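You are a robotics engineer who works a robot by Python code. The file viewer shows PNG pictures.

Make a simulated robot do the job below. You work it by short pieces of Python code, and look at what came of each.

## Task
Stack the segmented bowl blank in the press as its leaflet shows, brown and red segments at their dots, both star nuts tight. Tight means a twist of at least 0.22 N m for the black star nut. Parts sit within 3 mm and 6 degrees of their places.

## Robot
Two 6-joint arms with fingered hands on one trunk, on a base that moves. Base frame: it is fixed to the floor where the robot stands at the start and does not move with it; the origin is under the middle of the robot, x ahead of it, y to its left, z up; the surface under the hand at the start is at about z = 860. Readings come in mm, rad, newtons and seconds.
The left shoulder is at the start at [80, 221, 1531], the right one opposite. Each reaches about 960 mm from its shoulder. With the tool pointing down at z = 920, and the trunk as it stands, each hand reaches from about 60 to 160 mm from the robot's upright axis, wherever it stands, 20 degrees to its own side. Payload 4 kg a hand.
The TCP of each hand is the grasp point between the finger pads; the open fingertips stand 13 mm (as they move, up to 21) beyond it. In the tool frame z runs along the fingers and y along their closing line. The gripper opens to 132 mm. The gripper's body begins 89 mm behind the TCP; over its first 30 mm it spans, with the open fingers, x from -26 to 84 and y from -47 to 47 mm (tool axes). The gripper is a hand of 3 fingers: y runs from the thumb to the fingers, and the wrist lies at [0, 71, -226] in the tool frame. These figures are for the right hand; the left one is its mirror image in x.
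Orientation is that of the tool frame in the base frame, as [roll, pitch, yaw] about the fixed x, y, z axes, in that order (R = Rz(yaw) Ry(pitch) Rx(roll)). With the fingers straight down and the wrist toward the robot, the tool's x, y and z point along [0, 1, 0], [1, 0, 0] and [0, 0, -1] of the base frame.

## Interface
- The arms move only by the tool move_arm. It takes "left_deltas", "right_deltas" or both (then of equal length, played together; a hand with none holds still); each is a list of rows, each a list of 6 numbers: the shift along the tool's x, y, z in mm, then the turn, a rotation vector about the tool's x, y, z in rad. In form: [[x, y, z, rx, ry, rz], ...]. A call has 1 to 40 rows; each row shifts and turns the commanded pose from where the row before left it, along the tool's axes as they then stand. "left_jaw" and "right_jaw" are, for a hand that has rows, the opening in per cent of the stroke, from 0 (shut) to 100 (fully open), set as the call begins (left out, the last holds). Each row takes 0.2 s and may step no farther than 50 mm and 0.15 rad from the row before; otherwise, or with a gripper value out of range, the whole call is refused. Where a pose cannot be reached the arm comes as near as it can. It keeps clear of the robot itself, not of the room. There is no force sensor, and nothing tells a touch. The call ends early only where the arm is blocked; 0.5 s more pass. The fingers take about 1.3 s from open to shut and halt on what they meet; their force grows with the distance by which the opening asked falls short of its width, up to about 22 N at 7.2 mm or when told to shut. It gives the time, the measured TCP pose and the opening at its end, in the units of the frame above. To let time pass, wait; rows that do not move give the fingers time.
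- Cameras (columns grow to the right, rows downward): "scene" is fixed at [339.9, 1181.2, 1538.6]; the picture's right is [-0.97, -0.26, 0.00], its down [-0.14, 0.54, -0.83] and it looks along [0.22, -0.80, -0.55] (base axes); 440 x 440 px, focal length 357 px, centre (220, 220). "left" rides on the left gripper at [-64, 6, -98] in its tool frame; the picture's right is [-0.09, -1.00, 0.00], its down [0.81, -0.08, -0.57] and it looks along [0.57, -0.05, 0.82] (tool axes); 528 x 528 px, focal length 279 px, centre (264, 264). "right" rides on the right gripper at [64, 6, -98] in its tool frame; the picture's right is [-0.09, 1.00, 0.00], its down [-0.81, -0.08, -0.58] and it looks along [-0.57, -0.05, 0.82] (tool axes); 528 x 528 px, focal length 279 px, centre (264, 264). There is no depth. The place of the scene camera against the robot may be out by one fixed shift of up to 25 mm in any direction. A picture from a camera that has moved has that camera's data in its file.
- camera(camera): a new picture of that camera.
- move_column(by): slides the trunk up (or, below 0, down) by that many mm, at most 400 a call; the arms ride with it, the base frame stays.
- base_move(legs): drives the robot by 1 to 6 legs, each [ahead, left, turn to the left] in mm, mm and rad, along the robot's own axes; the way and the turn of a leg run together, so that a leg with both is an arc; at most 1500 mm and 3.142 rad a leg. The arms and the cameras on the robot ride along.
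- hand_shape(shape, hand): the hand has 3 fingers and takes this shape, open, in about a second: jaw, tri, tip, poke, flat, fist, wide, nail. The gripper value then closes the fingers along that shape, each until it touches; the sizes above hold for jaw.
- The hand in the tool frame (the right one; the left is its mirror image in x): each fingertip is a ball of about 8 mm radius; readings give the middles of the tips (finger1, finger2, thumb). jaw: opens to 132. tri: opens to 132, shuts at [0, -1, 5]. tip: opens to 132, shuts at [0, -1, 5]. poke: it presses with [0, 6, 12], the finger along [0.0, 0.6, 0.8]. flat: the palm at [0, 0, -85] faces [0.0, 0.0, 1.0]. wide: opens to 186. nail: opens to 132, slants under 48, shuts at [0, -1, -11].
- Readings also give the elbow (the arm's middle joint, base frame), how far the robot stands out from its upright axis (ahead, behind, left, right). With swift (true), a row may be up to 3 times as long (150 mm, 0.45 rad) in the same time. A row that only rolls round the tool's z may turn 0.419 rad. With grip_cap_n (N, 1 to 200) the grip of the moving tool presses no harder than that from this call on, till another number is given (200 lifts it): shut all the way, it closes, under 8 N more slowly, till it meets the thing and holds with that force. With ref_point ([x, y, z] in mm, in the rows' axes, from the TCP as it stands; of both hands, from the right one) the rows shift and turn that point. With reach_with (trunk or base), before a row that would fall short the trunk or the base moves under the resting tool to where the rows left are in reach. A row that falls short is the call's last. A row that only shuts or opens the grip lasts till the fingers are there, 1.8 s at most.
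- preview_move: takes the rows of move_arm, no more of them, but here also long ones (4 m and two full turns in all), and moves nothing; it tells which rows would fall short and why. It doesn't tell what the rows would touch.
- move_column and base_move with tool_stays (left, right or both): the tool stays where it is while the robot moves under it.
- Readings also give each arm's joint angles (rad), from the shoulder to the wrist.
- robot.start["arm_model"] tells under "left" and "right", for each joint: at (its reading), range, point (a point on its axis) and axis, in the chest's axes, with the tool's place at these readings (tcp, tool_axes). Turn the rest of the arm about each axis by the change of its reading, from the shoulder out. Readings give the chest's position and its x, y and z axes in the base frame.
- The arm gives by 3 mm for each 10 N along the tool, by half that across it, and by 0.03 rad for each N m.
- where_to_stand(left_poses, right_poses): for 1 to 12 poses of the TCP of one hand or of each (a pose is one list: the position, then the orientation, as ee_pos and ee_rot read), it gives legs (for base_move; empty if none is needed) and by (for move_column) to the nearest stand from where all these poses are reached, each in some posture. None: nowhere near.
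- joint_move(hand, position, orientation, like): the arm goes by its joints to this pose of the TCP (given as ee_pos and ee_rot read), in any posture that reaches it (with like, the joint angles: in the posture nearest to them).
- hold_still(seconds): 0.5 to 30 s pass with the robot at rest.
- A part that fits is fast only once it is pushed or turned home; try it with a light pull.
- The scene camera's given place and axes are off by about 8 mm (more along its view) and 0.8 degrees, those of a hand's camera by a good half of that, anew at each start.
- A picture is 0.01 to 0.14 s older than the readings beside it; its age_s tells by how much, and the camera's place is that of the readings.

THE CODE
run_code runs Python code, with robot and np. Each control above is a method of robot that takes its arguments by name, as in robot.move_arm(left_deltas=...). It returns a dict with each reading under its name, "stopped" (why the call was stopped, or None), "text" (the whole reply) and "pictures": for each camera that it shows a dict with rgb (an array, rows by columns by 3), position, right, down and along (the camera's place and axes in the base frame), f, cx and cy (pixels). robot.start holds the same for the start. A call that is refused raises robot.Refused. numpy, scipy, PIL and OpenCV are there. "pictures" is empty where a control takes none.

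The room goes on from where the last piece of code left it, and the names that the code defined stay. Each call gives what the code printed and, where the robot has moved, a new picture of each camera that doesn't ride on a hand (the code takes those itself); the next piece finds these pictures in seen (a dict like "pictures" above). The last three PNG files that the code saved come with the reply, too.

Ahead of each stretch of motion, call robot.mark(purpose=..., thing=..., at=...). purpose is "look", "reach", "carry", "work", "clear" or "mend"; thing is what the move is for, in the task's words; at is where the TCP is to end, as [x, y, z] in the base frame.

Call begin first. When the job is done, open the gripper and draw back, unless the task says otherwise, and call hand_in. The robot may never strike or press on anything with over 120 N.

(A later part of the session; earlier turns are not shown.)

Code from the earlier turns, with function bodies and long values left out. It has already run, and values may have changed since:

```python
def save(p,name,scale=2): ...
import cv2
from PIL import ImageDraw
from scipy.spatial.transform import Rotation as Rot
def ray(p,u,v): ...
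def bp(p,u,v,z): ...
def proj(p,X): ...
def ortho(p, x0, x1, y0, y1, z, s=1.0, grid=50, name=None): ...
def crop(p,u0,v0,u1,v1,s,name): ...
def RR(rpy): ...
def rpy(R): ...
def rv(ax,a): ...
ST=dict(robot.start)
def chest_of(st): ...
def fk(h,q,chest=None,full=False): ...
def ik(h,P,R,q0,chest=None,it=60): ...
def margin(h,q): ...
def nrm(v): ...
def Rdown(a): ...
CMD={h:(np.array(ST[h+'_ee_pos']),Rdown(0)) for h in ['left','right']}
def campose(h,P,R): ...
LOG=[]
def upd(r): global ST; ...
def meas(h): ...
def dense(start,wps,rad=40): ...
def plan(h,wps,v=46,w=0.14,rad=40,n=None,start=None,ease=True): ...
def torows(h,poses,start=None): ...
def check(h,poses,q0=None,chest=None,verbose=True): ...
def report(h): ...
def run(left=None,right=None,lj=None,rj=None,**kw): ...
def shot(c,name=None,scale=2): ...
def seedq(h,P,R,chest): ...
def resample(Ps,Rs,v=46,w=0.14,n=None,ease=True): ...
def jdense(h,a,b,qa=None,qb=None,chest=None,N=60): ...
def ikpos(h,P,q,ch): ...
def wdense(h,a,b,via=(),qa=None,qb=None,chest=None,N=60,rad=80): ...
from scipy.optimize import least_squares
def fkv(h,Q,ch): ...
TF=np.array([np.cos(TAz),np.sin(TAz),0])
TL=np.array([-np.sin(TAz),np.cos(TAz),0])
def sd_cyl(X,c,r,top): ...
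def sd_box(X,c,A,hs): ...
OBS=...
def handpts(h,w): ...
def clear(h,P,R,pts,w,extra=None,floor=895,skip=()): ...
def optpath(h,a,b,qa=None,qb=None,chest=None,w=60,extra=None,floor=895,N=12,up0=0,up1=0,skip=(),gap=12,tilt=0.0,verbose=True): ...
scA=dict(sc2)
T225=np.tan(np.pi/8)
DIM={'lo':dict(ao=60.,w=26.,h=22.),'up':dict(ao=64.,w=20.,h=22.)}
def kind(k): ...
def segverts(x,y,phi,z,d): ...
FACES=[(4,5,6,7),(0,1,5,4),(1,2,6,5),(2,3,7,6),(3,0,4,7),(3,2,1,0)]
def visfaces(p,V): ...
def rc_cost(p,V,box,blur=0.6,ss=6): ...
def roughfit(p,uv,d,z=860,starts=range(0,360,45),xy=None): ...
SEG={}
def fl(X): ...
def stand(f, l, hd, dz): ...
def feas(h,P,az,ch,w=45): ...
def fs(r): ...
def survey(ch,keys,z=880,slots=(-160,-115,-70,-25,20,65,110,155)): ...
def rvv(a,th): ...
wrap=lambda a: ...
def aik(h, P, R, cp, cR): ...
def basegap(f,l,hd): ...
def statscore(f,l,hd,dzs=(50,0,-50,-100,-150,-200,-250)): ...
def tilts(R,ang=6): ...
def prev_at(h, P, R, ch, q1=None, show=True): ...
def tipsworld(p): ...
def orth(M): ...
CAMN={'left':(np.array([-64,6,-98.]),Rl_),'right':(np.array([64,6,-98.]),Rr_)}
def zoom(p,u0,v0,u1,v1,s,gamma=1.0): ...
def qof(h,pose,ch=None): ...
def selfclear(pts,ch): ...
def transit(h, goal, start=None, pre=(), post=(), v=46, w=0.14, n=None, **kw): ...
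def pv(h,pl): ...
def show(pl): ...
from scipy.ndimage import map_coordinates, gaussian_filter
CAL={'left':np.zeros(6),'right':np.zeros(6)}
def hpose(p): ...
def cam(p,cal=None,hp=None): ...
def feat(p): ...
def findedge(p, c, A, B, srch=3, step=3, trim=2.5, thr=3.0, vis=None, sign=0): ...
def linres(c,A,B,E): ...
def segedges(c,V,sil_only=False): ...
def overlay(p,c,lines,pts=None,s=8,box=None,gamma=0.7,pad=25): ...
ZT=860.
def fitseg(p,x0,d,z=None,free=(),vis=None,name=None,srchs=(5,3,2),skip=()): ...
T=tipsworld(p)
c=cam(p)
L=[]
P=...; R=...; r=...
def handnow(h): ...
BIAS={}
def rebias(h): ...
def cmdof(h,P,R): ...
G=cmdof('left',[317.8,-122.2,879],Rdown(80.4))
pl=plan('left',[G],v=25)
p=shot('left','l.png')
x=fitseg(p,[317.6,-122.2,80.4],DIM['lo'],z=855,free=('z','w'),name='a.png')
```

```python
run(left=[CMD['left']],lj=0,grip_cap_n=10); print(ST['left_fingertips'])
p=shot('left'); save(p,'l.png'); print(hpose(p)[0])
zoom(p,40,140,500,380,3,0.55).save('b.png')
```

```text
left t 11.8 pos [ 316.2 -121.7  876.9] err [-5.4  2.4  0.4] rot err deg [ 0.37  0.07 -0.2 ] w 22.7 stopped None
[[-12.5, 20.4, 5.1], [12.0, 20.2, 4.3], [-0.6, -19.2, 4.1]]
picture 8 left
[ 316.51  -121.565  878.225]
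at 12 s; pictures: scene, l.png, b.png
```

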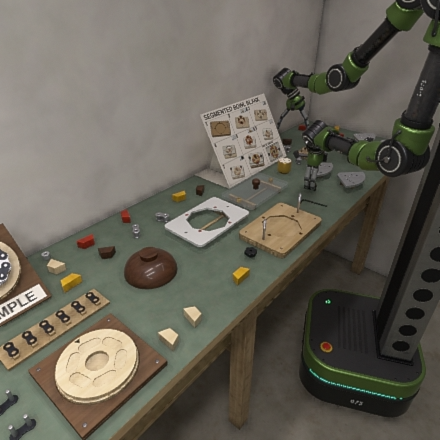

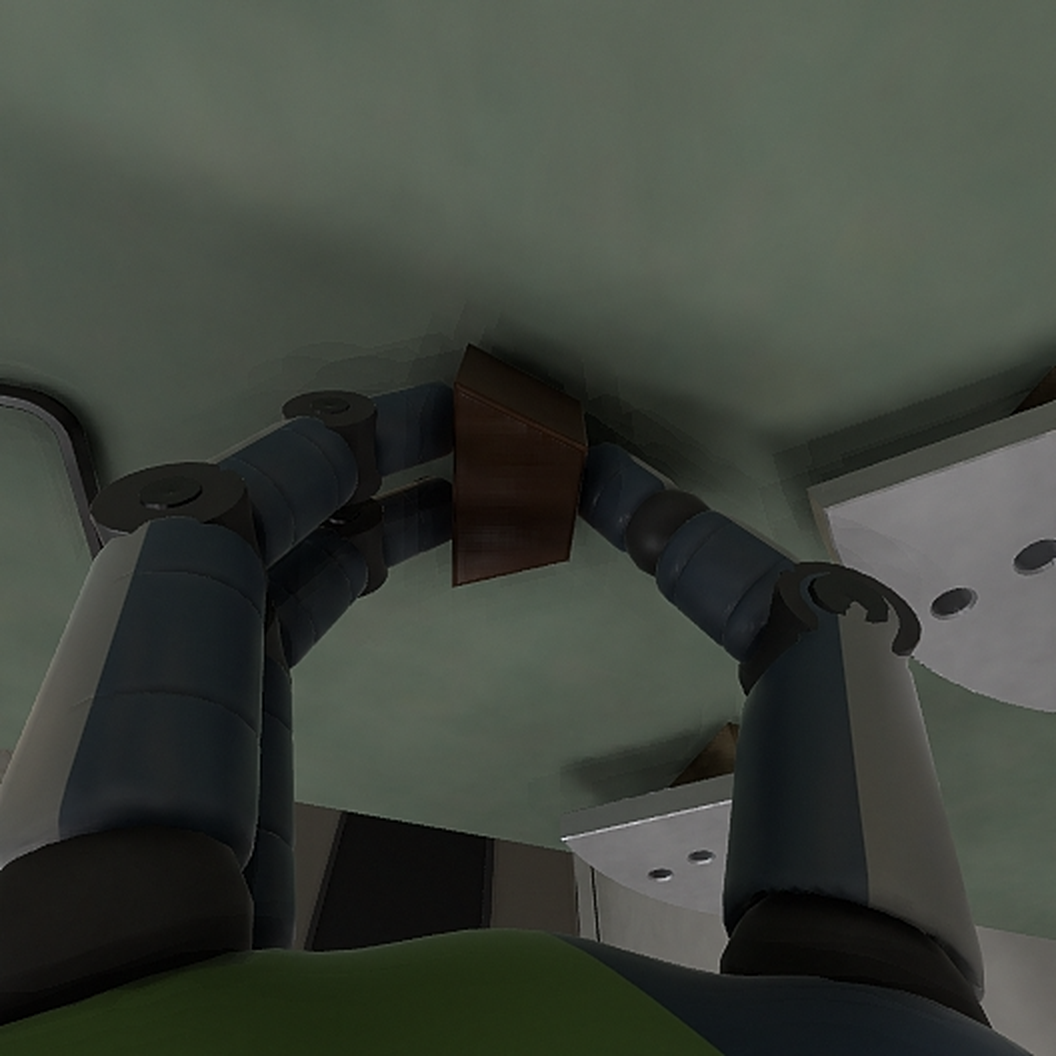

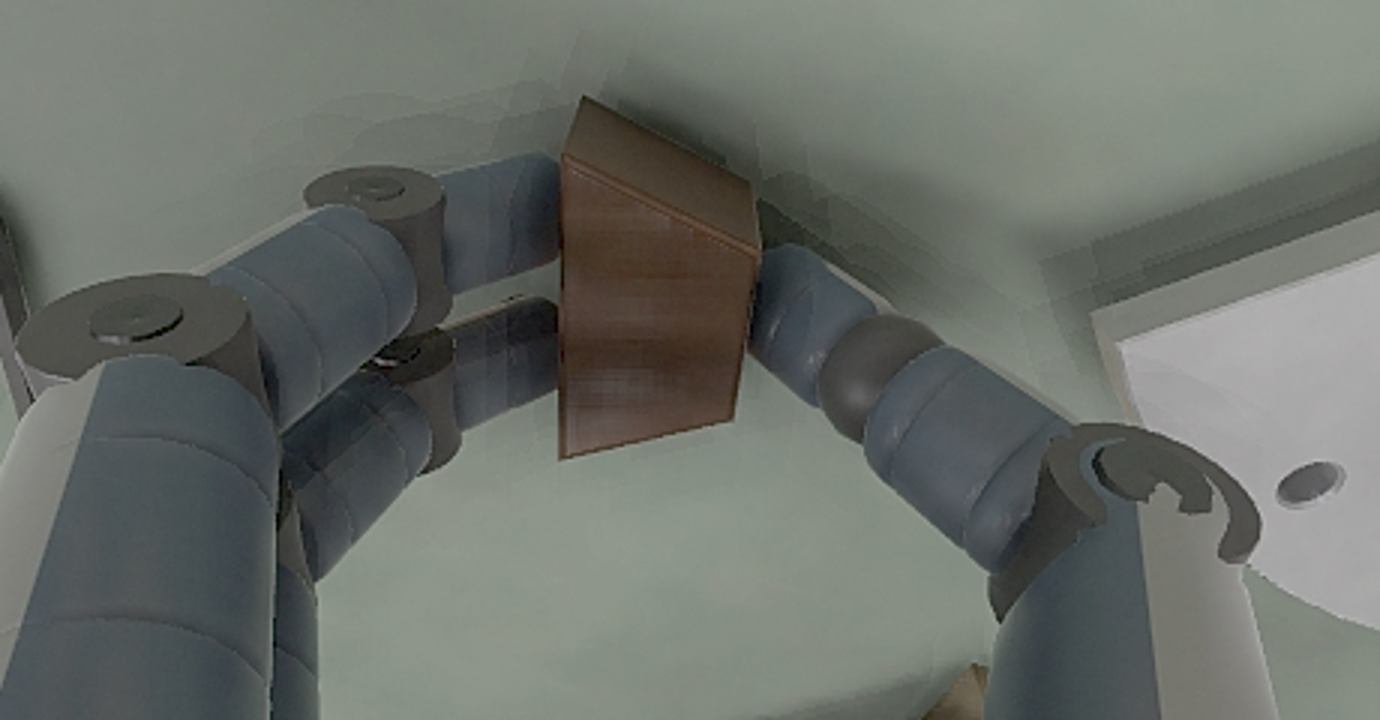

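```python
p=LOG[8]; d=dict(ao=59.2,w=25.5,h=21.7)
x=fitseg(p,[318.5,-120.3,80.4],d,z=857.6,free=('z',),name='a.png')
P,R=hpose(p); print('in tool',R.T@(np.r_[x[:2],x[3]]-P))
def tray(p,uv):
    P,R=hpose(p); o,dd=ray(cam(p),*uv); return R.T@(o-P),R.T@dd
for pp,a,b in [(LOG[6],(128.7,202.5),(139.7,257.2))]:
    o,d1=tray(pp,a); o,d2=tray(pp,b); t=np.linalg.lstsq(np.array([d1,-d2]).T,np.array([-24,0,0]),rcond=None)[0]; print('distal knuckle',o+t[0]*d1,o+t[1]*d2)
for nm,uv,xx in [('distal c',(165,203.5),-21.5),('distal out',(141.3,203.5),-21.5),('mid c',(85,246.5),-24),('mid out',(45,255),-24),('thumb mid c',(425,297),-12),('thumb mid out',(460.5,316),-12)]:
    o,dd=tray(p,uv); print(nm,o+dd*(xx-o[0])/dd[0])
for nm,uv,z in [('rod1 foot',(263.7,239.3),884),('rod2 foot',(297.8,212.3),884)]:
    f=bp(scA,*uv,z); print(nm,f,[proj(scA,f+[0,0,hh])[0].round(1) for hh in (60,70,80)])
zoom(scA,250,185,315,250,14).save('b.png')
```

```text
fit [ 319.84 -119.27   80.09  858.36   21.7    25.5    59.2 ] n 187 med 0.21
in tool [-2.841  2.771 19.883]
distal knuckle [-19.603  51.262  -2.157] [ 4.396 51.186 -2.122]
distal c [-21.5    37.38   -4.517]
distal out [-21.5    45.049  -6.192]
mid c [-24.     46.668 -39.137]
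mid out [-24.     53.248 -43.885]
thumb mid c [-12.    -47.72  -34.635]
thumb mid out [-12.    -54.546 -41.922]
rod1 foot [439.162 301.397 884.   ] [array([265.1, 223.1]), array([265.3, 220.3]), array([265.5, 217.5])]
rod2 foot [351.611 118.295 884.   ] [array([300. , 197.1]), array([300.3, 194.5]), array([300.7, 191.8])]
at 12 s; pictures: a.png, b.png
```

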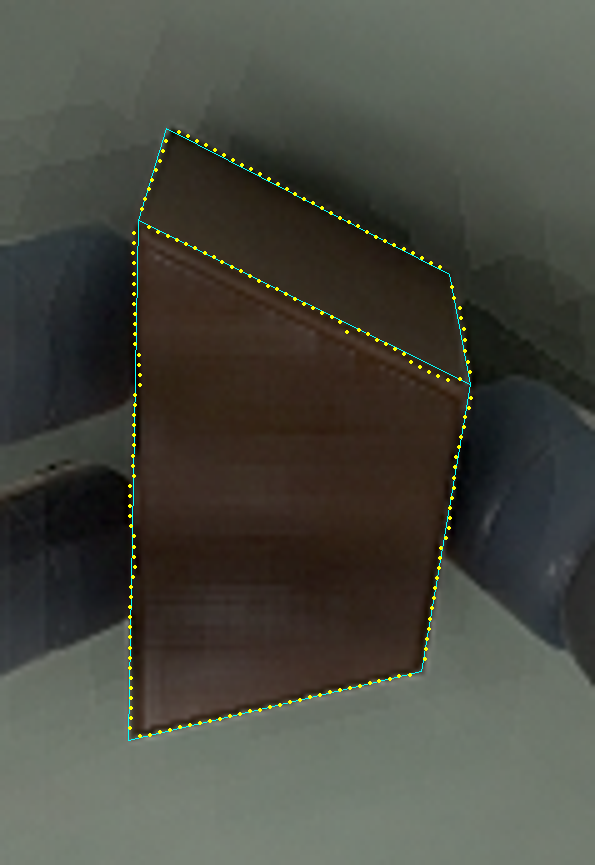

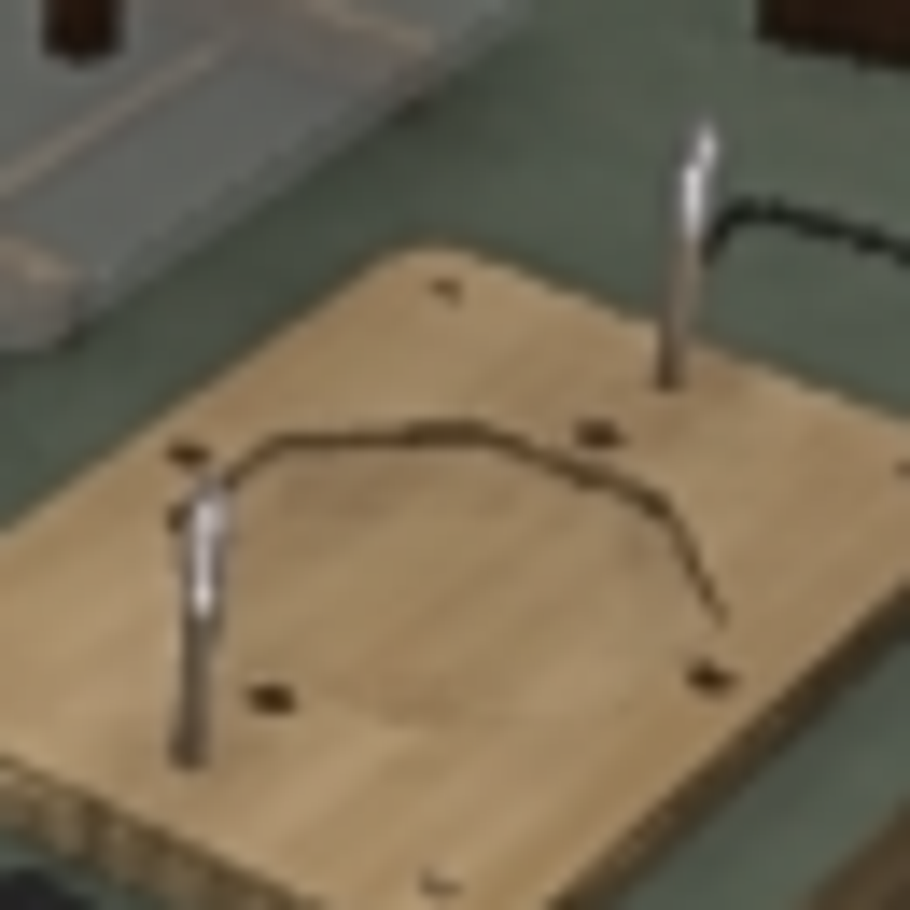

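```python
def handpts(h,w):
    s=1 if h=='right' else -1; a=w/2+8; k1=a+15-max(0,a-34)*0.3; k2=44.5+(a-20)*0.55
    return np.array([(12,a,5,9),(-12,a,5,9),(0,-a,4,9),(12,k1,-5,10),(-12,k1,-5,10),(0,-k1,-5,10),(12,k2,-39,11),(-12,k2,-39,11),(0,-k2,-37,12),(0,0,-112,48),(s*64,6,-105,26),(0,30,-170,45),(0,71,-226,55)],float)
HSEG=np.array([(14,0,9,16),(-14,0,9,16)],float)
PC=np.array([395.4,209.8]); PAZ=-25.5
OBS['rod1']=lambda X:sd_cyl(X,(439,301),10,960); OBS['rod2']=lambda X:sd_cyl(X,(352,118),10,960)
OBS['press']=lambda X:sd_box(X,np.r_[PC,870],np.array([TF,TL,[0,0,1]]).T,np.array([90,125,18.]))
def ev(a): return np.array([np.cos(np.radians(a)),np.sin(np.radians(a)),0])
def up(pose,dz): return (pose[0]+np.array([0,0,dz]),pose[1])
phi=PAZ+180
tgt=np.r_[PC,985]+46.5*ev(phi)
rebias('left'); G=cmdof('left',tgt,Rdown(phi))
pl=transit('left',G,pre=[up(CMD['left'],32)],width=24,extra=HSEG,floor=872,up0=25,gap=15); show(pl)
if pv('left',pl):
    robot.mark(purpose='carry',thing='brown segment',at=[float(tgt[0]),float(tgt[1]),900.])
    run(left=pl); print(ST['left_fingertips'])
    p=shot('left','l.png',3)
```

```text
left clear {'rod2': 14, 'floor': 11} margin [1.04 0.71 0.33 2.29 0.74 0.51] tilt 2.0 zmax 1001.0
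[ 322. -124.  899.] az 80 tilt 0
[ 324. -110.  926.] az 87 tilt 1
[331. -74. 943.] az 95 tilt 1
[337. -33. 959.] az 103 tilt 2
[343.   9. 974.] az 111 tilt 2
[348.  51. 987.] az 119 tilt 2
[352.  92. 998.] az 127 tilt 2
[ 355.  131. 1000.] az 135 tilt 1
[357. 170. 995.] az 143 tilt 1
[358. 208. 987.] az 151 tilt 1
[359. 227. 983.] az 155 tilt 0
every row is in reach
left t 14.5 pos [354.8 227.7 986.4] err [-3.7  0.5  3.1] rot err deg [-0.29  0.14  0.04] w 22.7 stopped None
[[-12.4, 18.4, 4.7], [12.1, 19.3, 5.0], [-0.6, -19.2, 4.1]]
picture 9 left
at 15 s; pictures: scene, l.png
```

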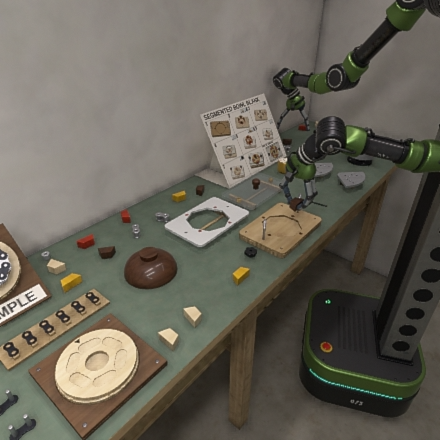

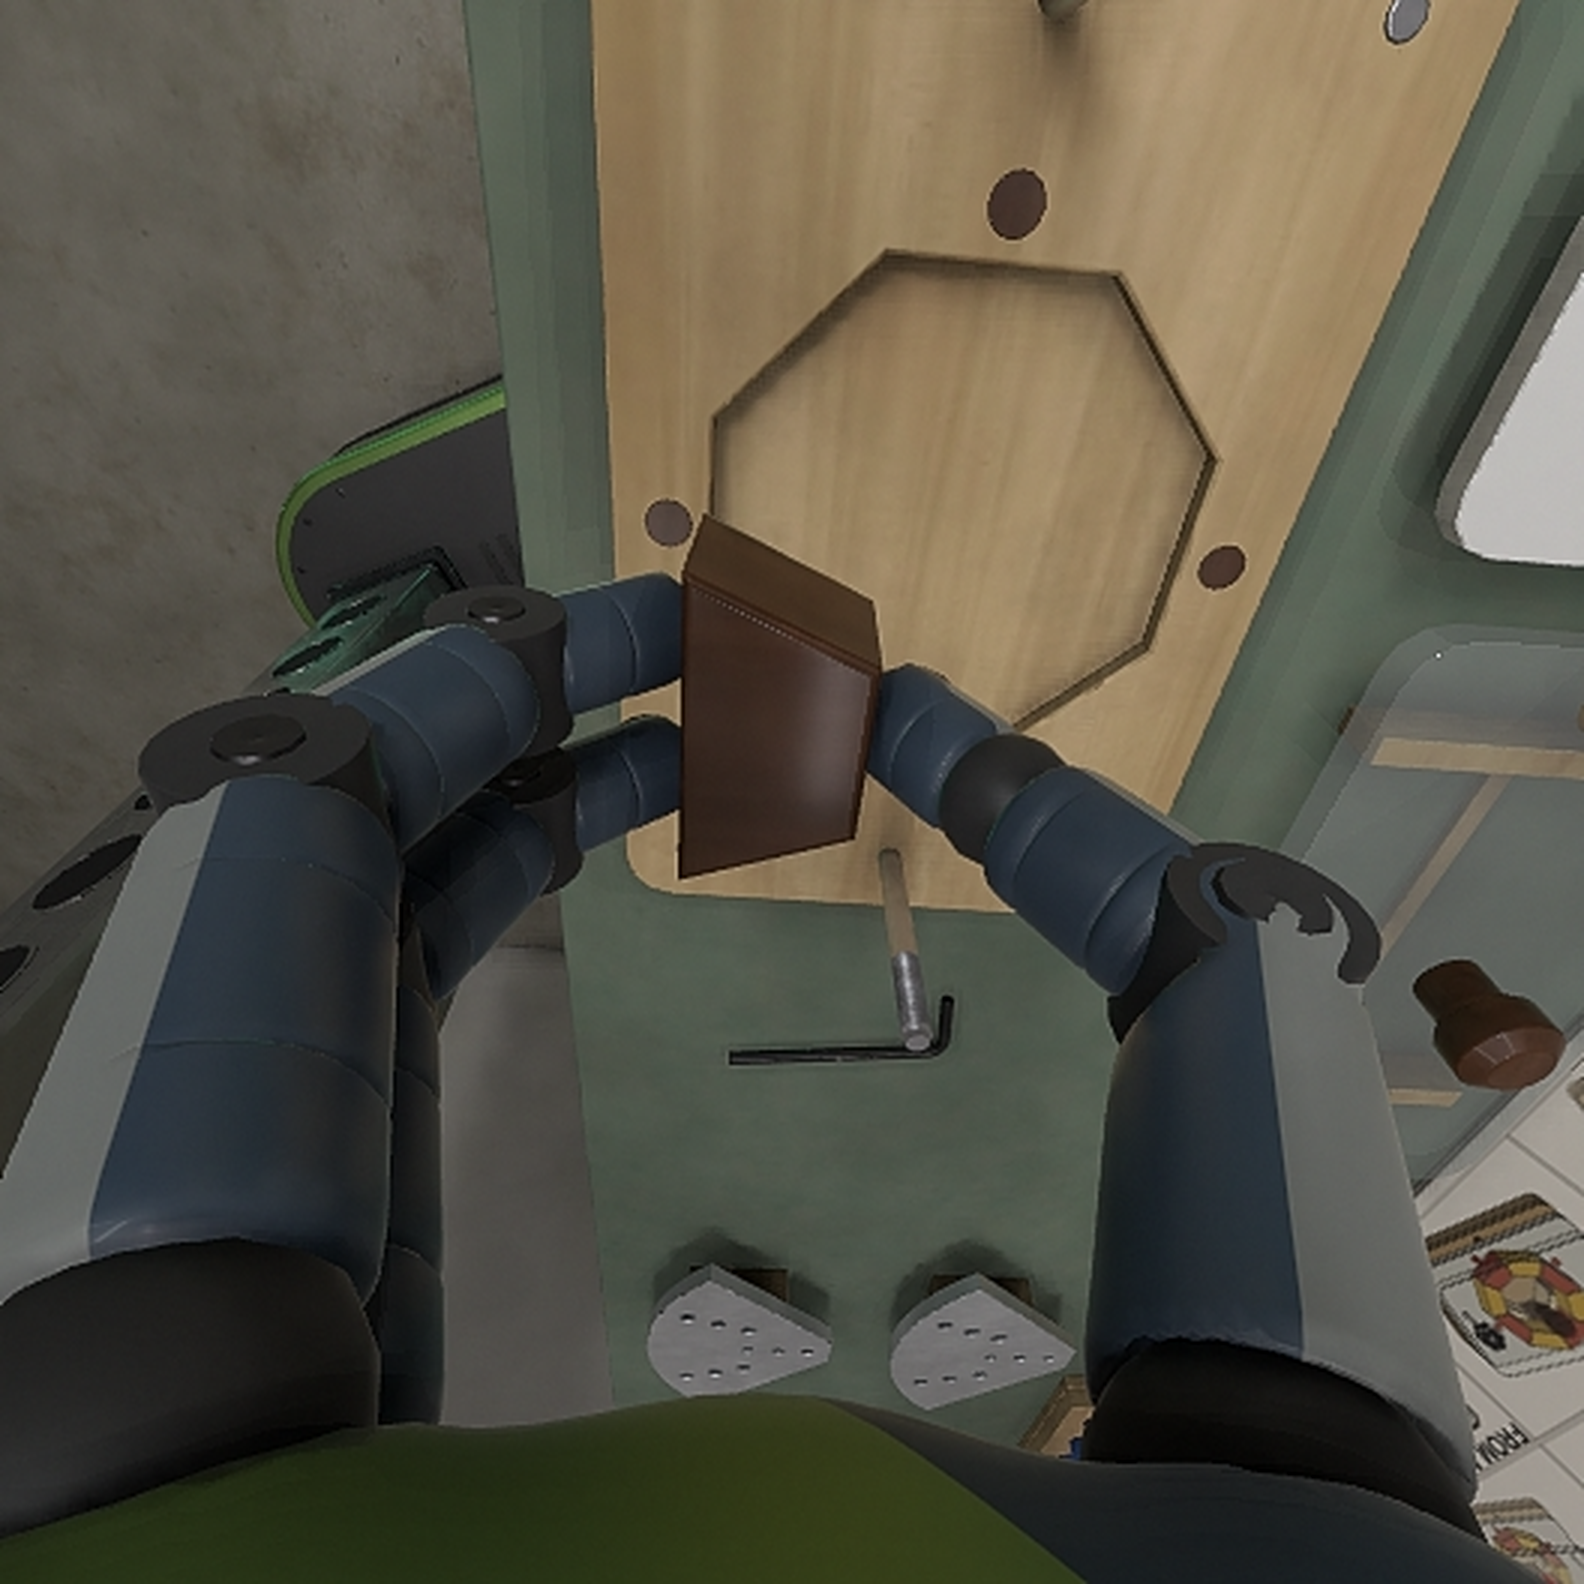

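```python
p=LOG[9]
zoom(p,280,50,420,170,10,1.0).save('a.png')
zoom(p,320,150,430,260,10,1.0).save('b.png')
def blob(p,uv,r=14,mode='dark'):
    u0,v0=int(round(uv[0]))-r,int(round(uv[1]))-r
    if min(u0,v0)<0 or max(u0,v0)+2*r>p['rgb'].shape[0]: return None
    a=p['rgb'][v0:v0+2*r,u0:u0+2*r].astype(float)[...,1]
    fg=np.median(a[r-2:r+2,r-2:r+2]); m=np.abs(a-fg)<12
    nl,lab=cv2.connectedComponents(m.astype(np.uint8)); m=(lab==lab[r,r]).astype(np.uint8)
    dil=cv2.dilate(m,np.ones((5,5),np.uint8)); ring=(cv2.dilate(m,np.ones((9,9),np.uint8))>0)&(cv2.dilate(m,np.ones((7,7),np.uint8))==0)
    bg=np.median(a[ring]); wgt=np.clip(((a-bg)/(fg-bg)-0.2)/0.6,0,1)*dil
    Y,X=np.mgrid[0:2*r,0:2*r]; return np.array([u0+0.5+(X*wgt).sum()/wgt.sum(),v0+0.5+(Y*wgt).sum()/wgt.sum(),wgt.sum()])
D=[blob(p,np.array(uv)/3,r) for uv,r in [((1016,204),17),((668,522),12),((1221,567),13)]]; print(D)
for z in (880,884):
    X=np.array([bp(cam(p),*dd[:2],z) for dd in D]); c0=(X[1]+X[2])/2; print(z,X,c0,np.linalg.norm(X-c0,axis=1),np.degrees(np.arctan2(*(X[2]-X[1])[[1,0]])))
    O=np.array([bp(cam(p),*(np.array(uv)/3),z) for uv in [(713,417),(886,249),(1121,272),(1219,460),(1149,651)]]); print(np.linalg.norm(O-c0,axis=1)*np.cos(np.pi/8))
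    print('rod',bp(cam(p),889/3,856/3,z),np.linalg.norm(bp(cam(p),889/3,856/3,z)-c0))
```

```text
[array([339.005,  68.194, 359.8  ]), array([222.993, 174.436, 200.667]), array([407.289, 189.161, 176.212])]
880 [[419.217 273.167 880.   ]
 [327.406 238.864 880.   ]
 [453.333 181.446 880.   ]] [390.37  210.155 880.   ] [69.302 69.2   69.2  ] -24.511251850917816
[59.333 59.834 59.635 58.974 58.447]
rod [348.575 118.898 880.   ] 100.37217786734502
884 [[418.397 273.517 884.   ]
 [328.39  239.889 884.   ]
 [451.843 183.599 884.   ]] [390.117 211.744 884.   ] [67.939 67.84  67.84 ] -24.511251850917827
[58.166 58.658 58.463 57.815 57.298]
rod [349.144 122.281 884.   ] 98.399260366267
at 15 s; pictures: a.png, b.png
```

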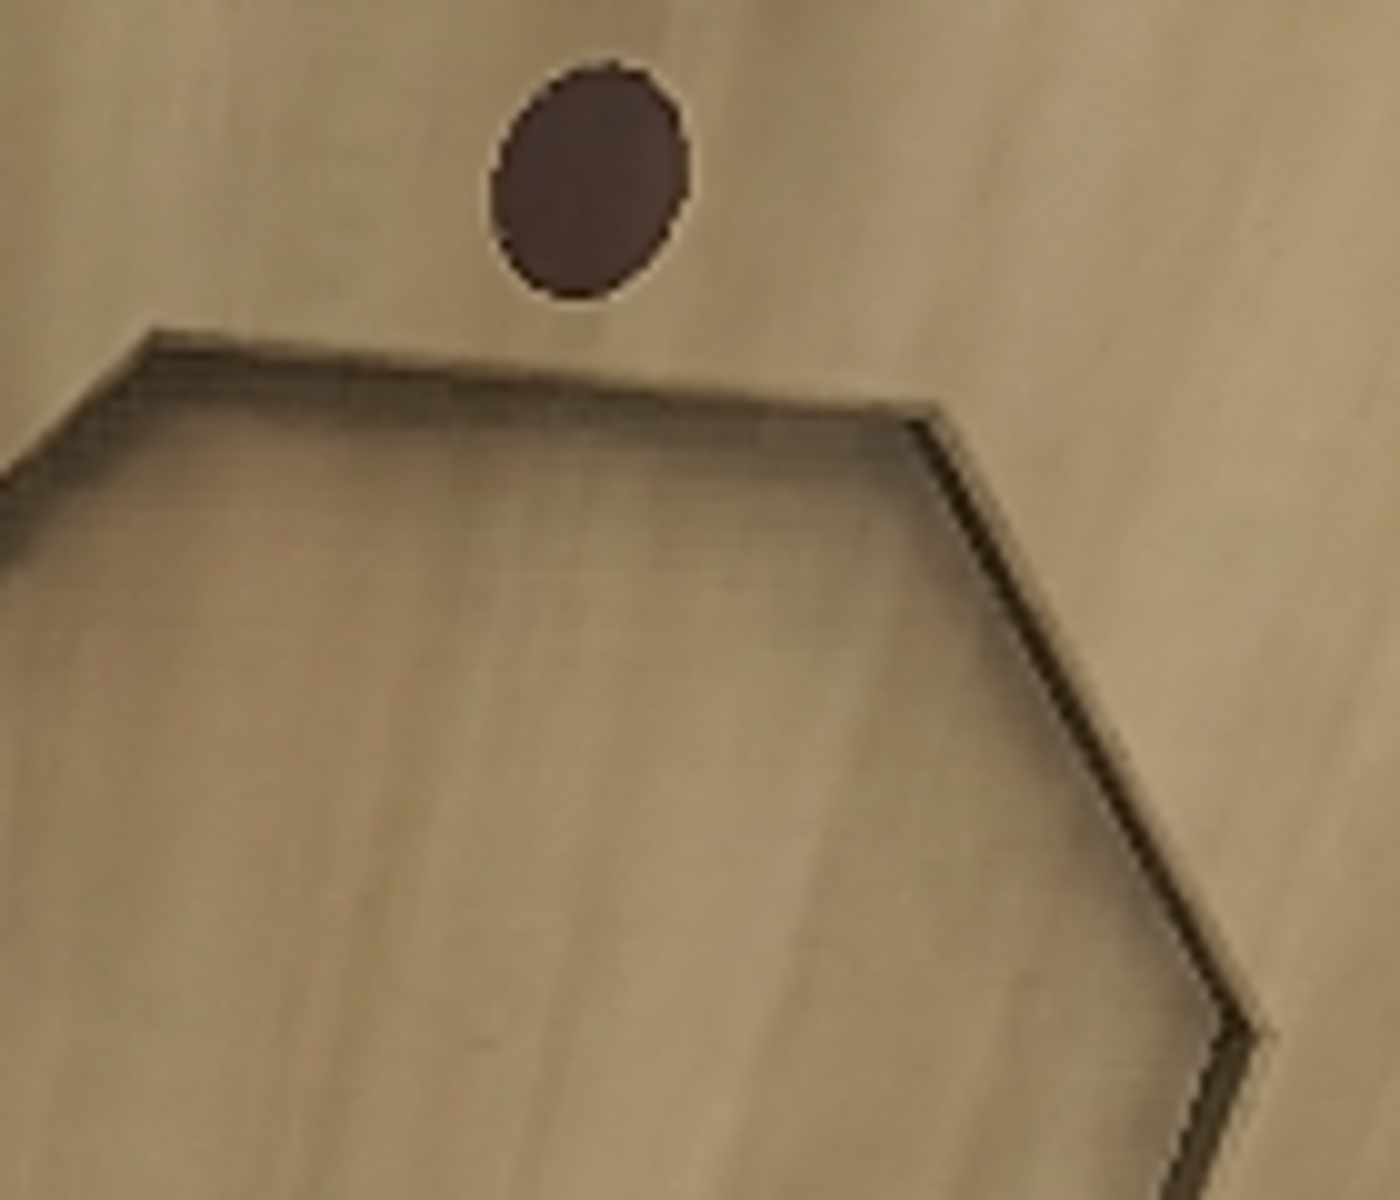

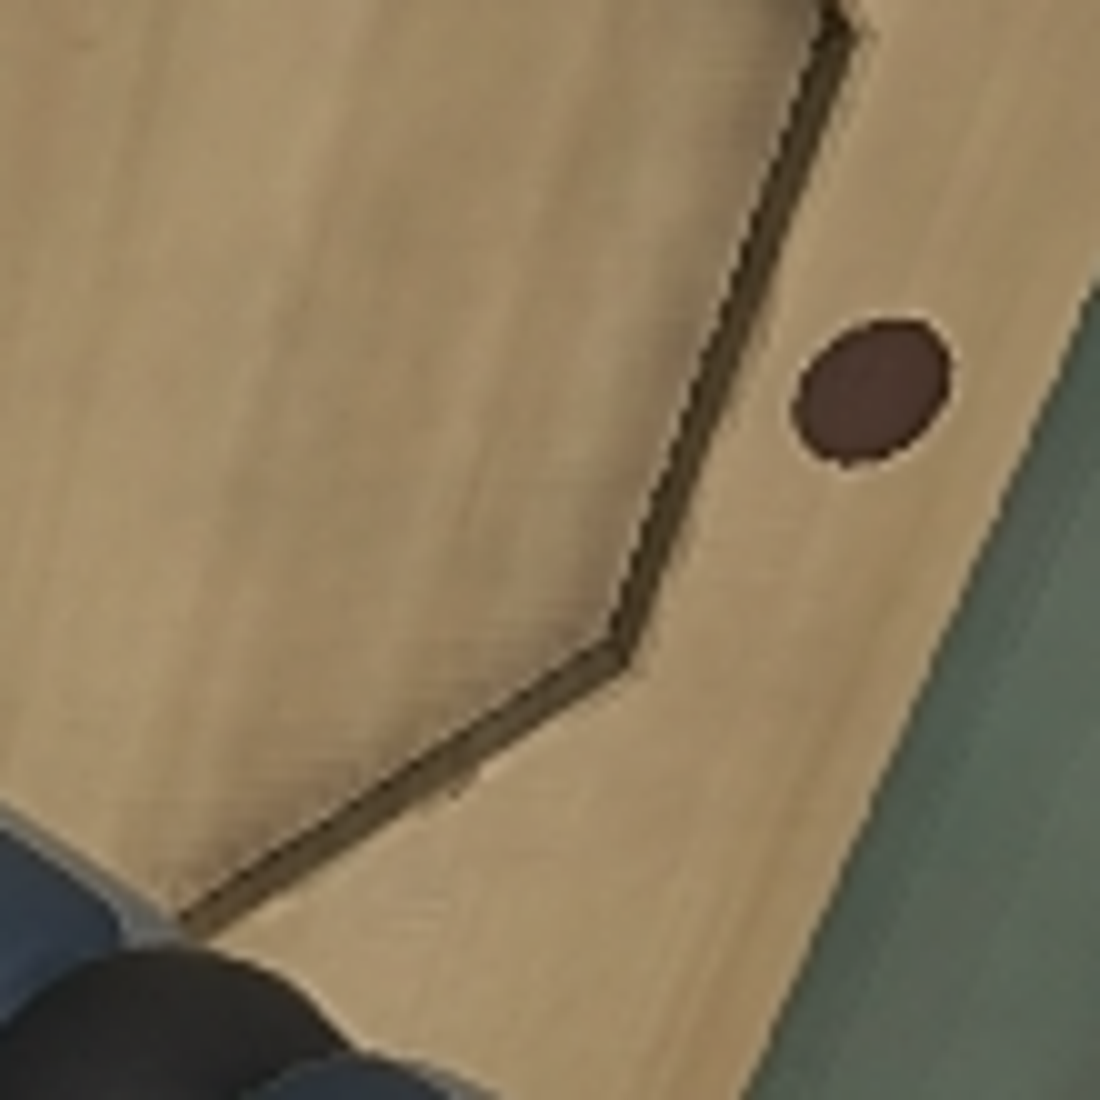

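```python
def heldV(hp,g,d):
    # g: x,y,z of the bottom centre in the tool frame; yaw of the outward normal from tool y (deg); two tilts (deg)
    V0=segverts(0,0,0,0,d)-[0,0,d['h']/2]
    B=np.array([[0,1,0],[1,0,0],[0,0,-1.]]).T   # segment x (outward) -> tool y ; segment z -> -tool z
    Rg=Rot.from_rotvec(np.radians([g[4],g[5],0])).as_matrix()@rv([0,0,-1],np.radians(g[3]))@B
    Vt=V0@Rg.T+np.array(g[:3])-[0,0,d['h']/2]
    return hp[0]+Vt@hp[1].T
def fitheld(p,g0,d,name=None,srchs=(4,2),sig=(5,5,1.0,5,1.5,1.5),skip=()):
    c=cam(p); g=np.array(g0,float); g0=g.copy()
    for sr in srchs:
        V=heldV(p['hp'],g,d); ob=[(e,findedge(p,c,V[e[0]],V[e[1]],sr,2)) for e in segedges(c,V) if e not in skip]; ob=[o for o in ob if len(o[1])]
        def res(y):
            V=heldV(p['hp'],y,d); return np.concatenate([linres(c,V[e[0]],V[e[1]],E) for e,E in ob]+[(y-g0)/np.array(sig)*0.8])
        s=least_squares(res,g,loss='soft_l1',f_scale=0.4); g=s.x
    r=res(g); print('held',g.round(2),'n',len(r),'med',np.median(np.abs(r)).round(2))
    if name: V=heldV(p['hp'],g,d); overlay(p,c,[V[list(e)] for e in segedges(c,V)],np.vstack([E[:,1:3] for e,E in ob]),s=0).save(name)
    return g
d=dict(ao=59.2,w=25.5,h=21.7)
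g8=fitheld(LOG[8],[-2.8,2.8,20.3,0,0,0],d); g9=fitheld(LOG[9],g8,d,'a.png')
PC=np.array([390.3,210.5]); PAZ=-24.5; phi=PAZ+180
R=Rdown(phi); tgt=np.r_[PC,916]+45.5*ev(phi)-R@np.r_[g9[:2],0]
rebias('left'); run(left=plan('left',[cmdof('left',tgt,R)],v=25))
p=shot('left','l.png',3); print(tgt,hpose(p)[0])
```

```text
held [-2.81  2.68 19.85  0.12  0.98 -1.32] n 193 med 0.18
held [-3.04  2.52 19.42 -0.04  1.37 -4.27] n 193 med 0.17
left t 15.8 pos [349.5 222.6 914.8] err [-3.4 -0.9  1.8] rot err deg [-0.04 -0.07  0.08] w 22.5 stopped None
picture 10 left
[349.929 225.556 916.   ] [349.918 223.648 915.483]
at 16 s; pictures: scene, a.png, l.png
```

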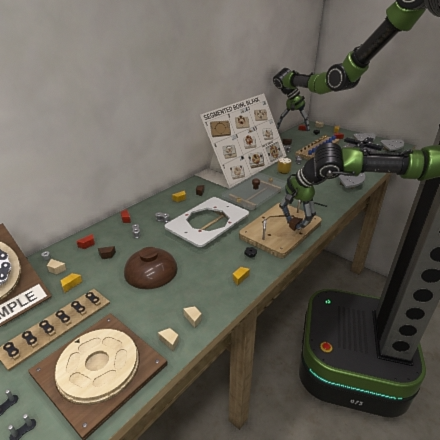

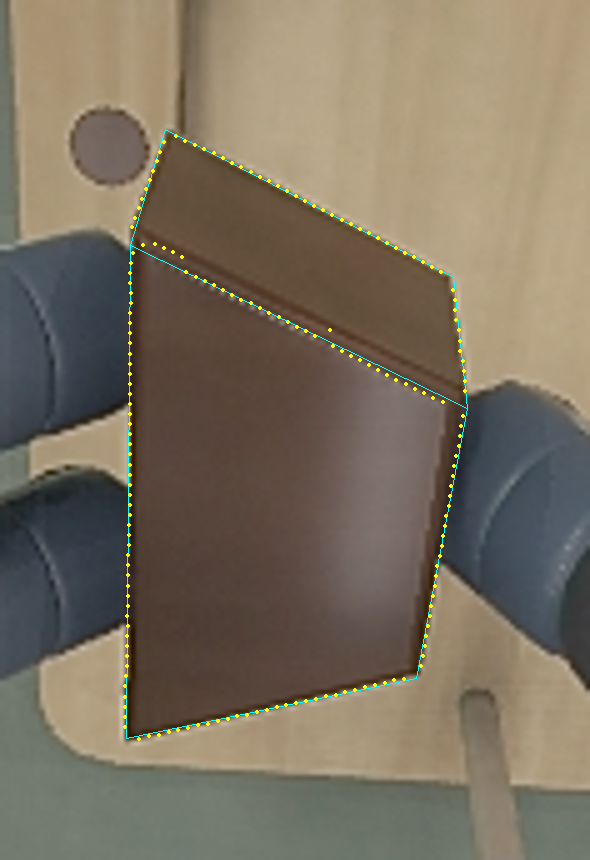

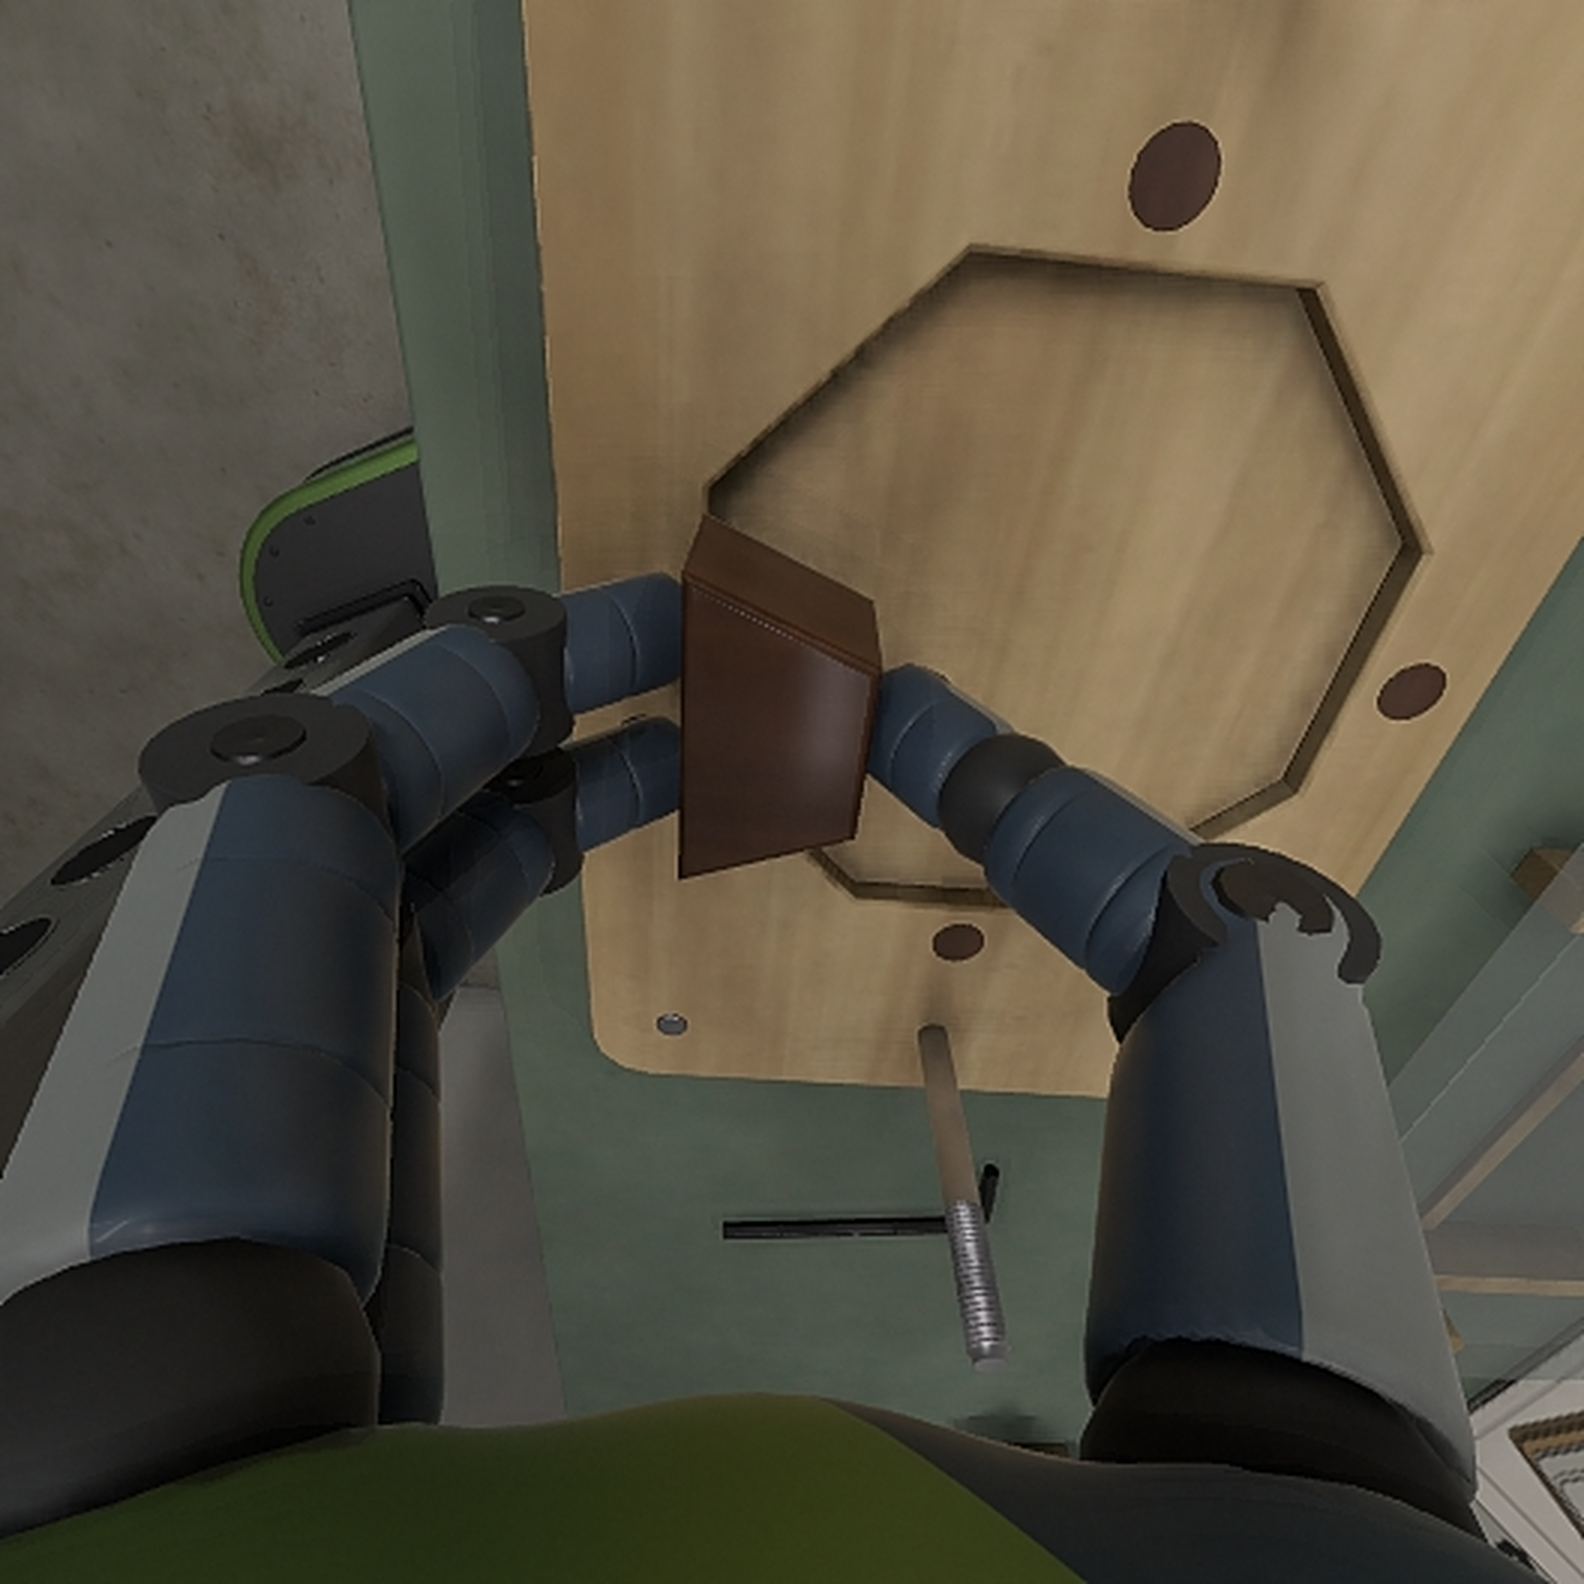

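```python
def fingermask(p,extra=(),grow=3):
    h=p['cam']; c=cam(p); P,R=p['hp']; T=np.array(p['st'][h+'_fingertips']); m=np.zeros((528,528),np.uint8)
    for t in T:
        sg=np.sign(t[1]); a=abs(t[1]); k1=a+15-max(0,a-34)*0.3; k2=44.5+(a-20)*0.55
        ch=np.array([(t[0],t[1],t[2]+1,10),(t[0],sg*k1,-4,11),(t[0],sg*k2,-38,14),(t[0],sg*33,-85,17)])
        for i in range(3):
            for f in np.linspace(0,1,12):
                s=ch[i]*(1-f)+ch[i+1]*f; X=P+R@s[:3]; dd=nrm(X-c['position']); e1=nrm(np.cross(dd,c['down'])); e2=np.cross(dd,e1)
                uv,zz=proj(c,np.array([X+s[3]*(np.cos(a_)*e1+np.sin(a_)*e2) for a_ in np.linspace(0,6.283,16)]))
                if zz.min()>8: cv2.fillConvexPoly(m,np.clip(uv,-3000,3000).astype(np.int32),1)
    m[458:]=1
    for V in extra:
        uv,zz=proj(c,V)
        if zz.min()>8: cv2.fillConvexPoly(m,cv2.convexHull(np.clip(uv,-3000,3000).astype(np.int32)),1)
    return cv2.dilate(m,np.ones((2*grow+1,2*grow+1),np.uint8))
def visf(m): return lambda X,q: not m[min(527,max(0,int(q[1]))),min(527,max(0,int(q[0])))]
PR=dict(x=390.3,y=210.5,az=-24.5,zt=880.,ap=59.,dep=5.,ch=1.,Rd=69.2,rd=6.,hw=80.,hl=120.)
def pX(pr,f,l,z):
    a=np.radians(pr['az']); f=np.asarray(f,float); l=np.asarray(l,float)
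    return np.stack([pr['x']+f*np.cos(a)-l*np.sin(a),pr['y']+f*np.sin(a)+l*np.cos(a),pr['zt']+z+0*f],-1)
def octedge(pr,k,ap,z,off=0):
    a=np.radians(45*k+off); t=np.array([-1,1])*ap*T225
    return pX(pr,ap*np.cos(a)-t*np.sin(a),ap*np.sin(a)+t*np.cos(a),z)
def pressedge(pr,key):
    t=key[0]
    if t=='wb': return octedge(pr,key[1],pr['ap'],-pr['dep'])
    if t=='wt': return octedge(pr,key[1],pr['ap'],-pr['ch'])
    if t=='side':
        w,l=pr['hw'],pr['hl']; return [pX(pr,[w,w],[-l+16,l-16],0),pX(pr,[w-16,-w+16],[l,l],0),pX(pr,[-w,-w],[l-16,-l+16],0),pX(pr,[-w+16,w-16],[-l,-l],0)][key[1]]
def dotpts(pr,k,n=48):
    a=np.radians(90*k); t=np.linspace(0,2*np.pi,n,endpoint=False); return pX(pr,pr['Rd']*np.cos(a)+pr['rd']*np.cos(t),pr['Rd']*np.sin(a)+pr['rd']*np.sin(t),0)
def polycent(uv):
    x,y=uv[:,0],uv[:,1]; x1,y1=np.roll(x,-1),np.roll(y,-1); cr=x*y1-x1*y; A=cr.sum()/2
    return np.array([((x+x1)*cr).sum()/6/A,((y+y1)*cr).sum()/6/A,abs(A)])
def pressobs(p,pr,mask,sr=2,c=None,walls=True):
    c=c or cam(p); ob=[]; vf=visf(mask)
    for k in range(4):
        uv,zz=proj(c,dotpts(pr,k))
        if zz.min()<20 or uv.min()<6 or uv.max()>521: continue
        ce=polycent(uv); r=int(np.abs(uv-ce[:2]).max())+6
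        if any(not vf(None,q) for q in uv): continue
        b=blob(p,ce[:2],r)
        if b is not None and abs(b[2]/ce[2]-1)<0.25: ob.append((('dot',k),b))
    for k in range(4):
        A,B=pressedge(pr,('side',k)); nn=ev(pr['az']+90*k)
        if (c['position']-A)@nn>-5: continue
        for f0 in np.arange(0,1,0.25):
            E=findedge(p,c,A+(B-A)*f0,A+(B-A)*(f0+0.25),sr,6,vis=vf,thr=8)
            if len(E): ob.append((('side',k),E))
    if walls:
      for k in range(8):
        A,B=pressedge(pr,('wb',k)); nn=-ev(pr['az']+45*k); dd=c['position']-(A+B)/2
        if dd@nn/dd[2]>0.35:
            for t in ('wb','wt'):
                A,B=pressedge(pr,(t,k)); E=findedge(p,c,A,B,1.5,4,trim=5,vis=vf,thr=8)
                if len(E): ob.append(((t,k),E))
    return ob
def pressres(c,pr,ob):
    r=[]
    for key,E in ob:
        if key[0]=='dot':
            ce=polycent(proj(c,dotpts(pr,key[1]))[0]); r.append((ce[:2]-E[:2])*4); r.append([(np.sqrt(ce[2])-np.sqrt(E[2]))*0.5])
        else:
            (a,b)=pressedge(pr,key)
            zz=proj(c,np.array([a,b]))[1]
            if zz[0]<25: a=a+(b-a)*(25-zz[0])/(zz[1]-zz[0])
            if zz[1]<25: b=b+(a-b)*(25-zz[1])/(zz[0]-zz[1])
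            r.append(linres(c,a,b,E)*(0.5 if key[0]=='wt' else 0.7))
    return np.concatenate(r) if r else np.zeros(0)
def presslines(pr):
    return [pressedge(pr,(t,k)) for t in('wb','wt') for k in range(8)]+[pressedge(pr,('side',k)) for k in range(4)]+[np.vstack([dotpts(pr,k),dotpts(pr,k)[:1]]) for k in range(4)]
for i in (9,10):
    p=LOG[i]; cam(p); p['mask']=fingermask(p,[heldV(p['hp'],g8,d)])
for uv in [(523,0),(560,600),(1584,545),(1360,895),(660,1074),(1100,1098)]:
    X=bp(cam(LOG[10]),*(np.array(uv)/3),880)-pX(PR,0,0,0); print(round(X@ev(PR['az']),1),round(X@ev(PR['az']+90),1))
for i,n_ in ((9,'a.png'),(10,'b.png')):
    p=LOG[i]; q=dict(p); q['rgb']=(p['rgb']*(1-0.4*p['mask'][...,None])).astype(np.uint8)
    overlay(q,cam(p),presslines(PR),s=2,box=(0,0,528,528),gamma=1).save(n_)
```

```text
-81.1 76.1
-81.8 1.8
83.9 25.8
83.4 -49.9
-65.2 -123.4
49.1 -123.6
at 16 s; pictures: a.png, b.png
```

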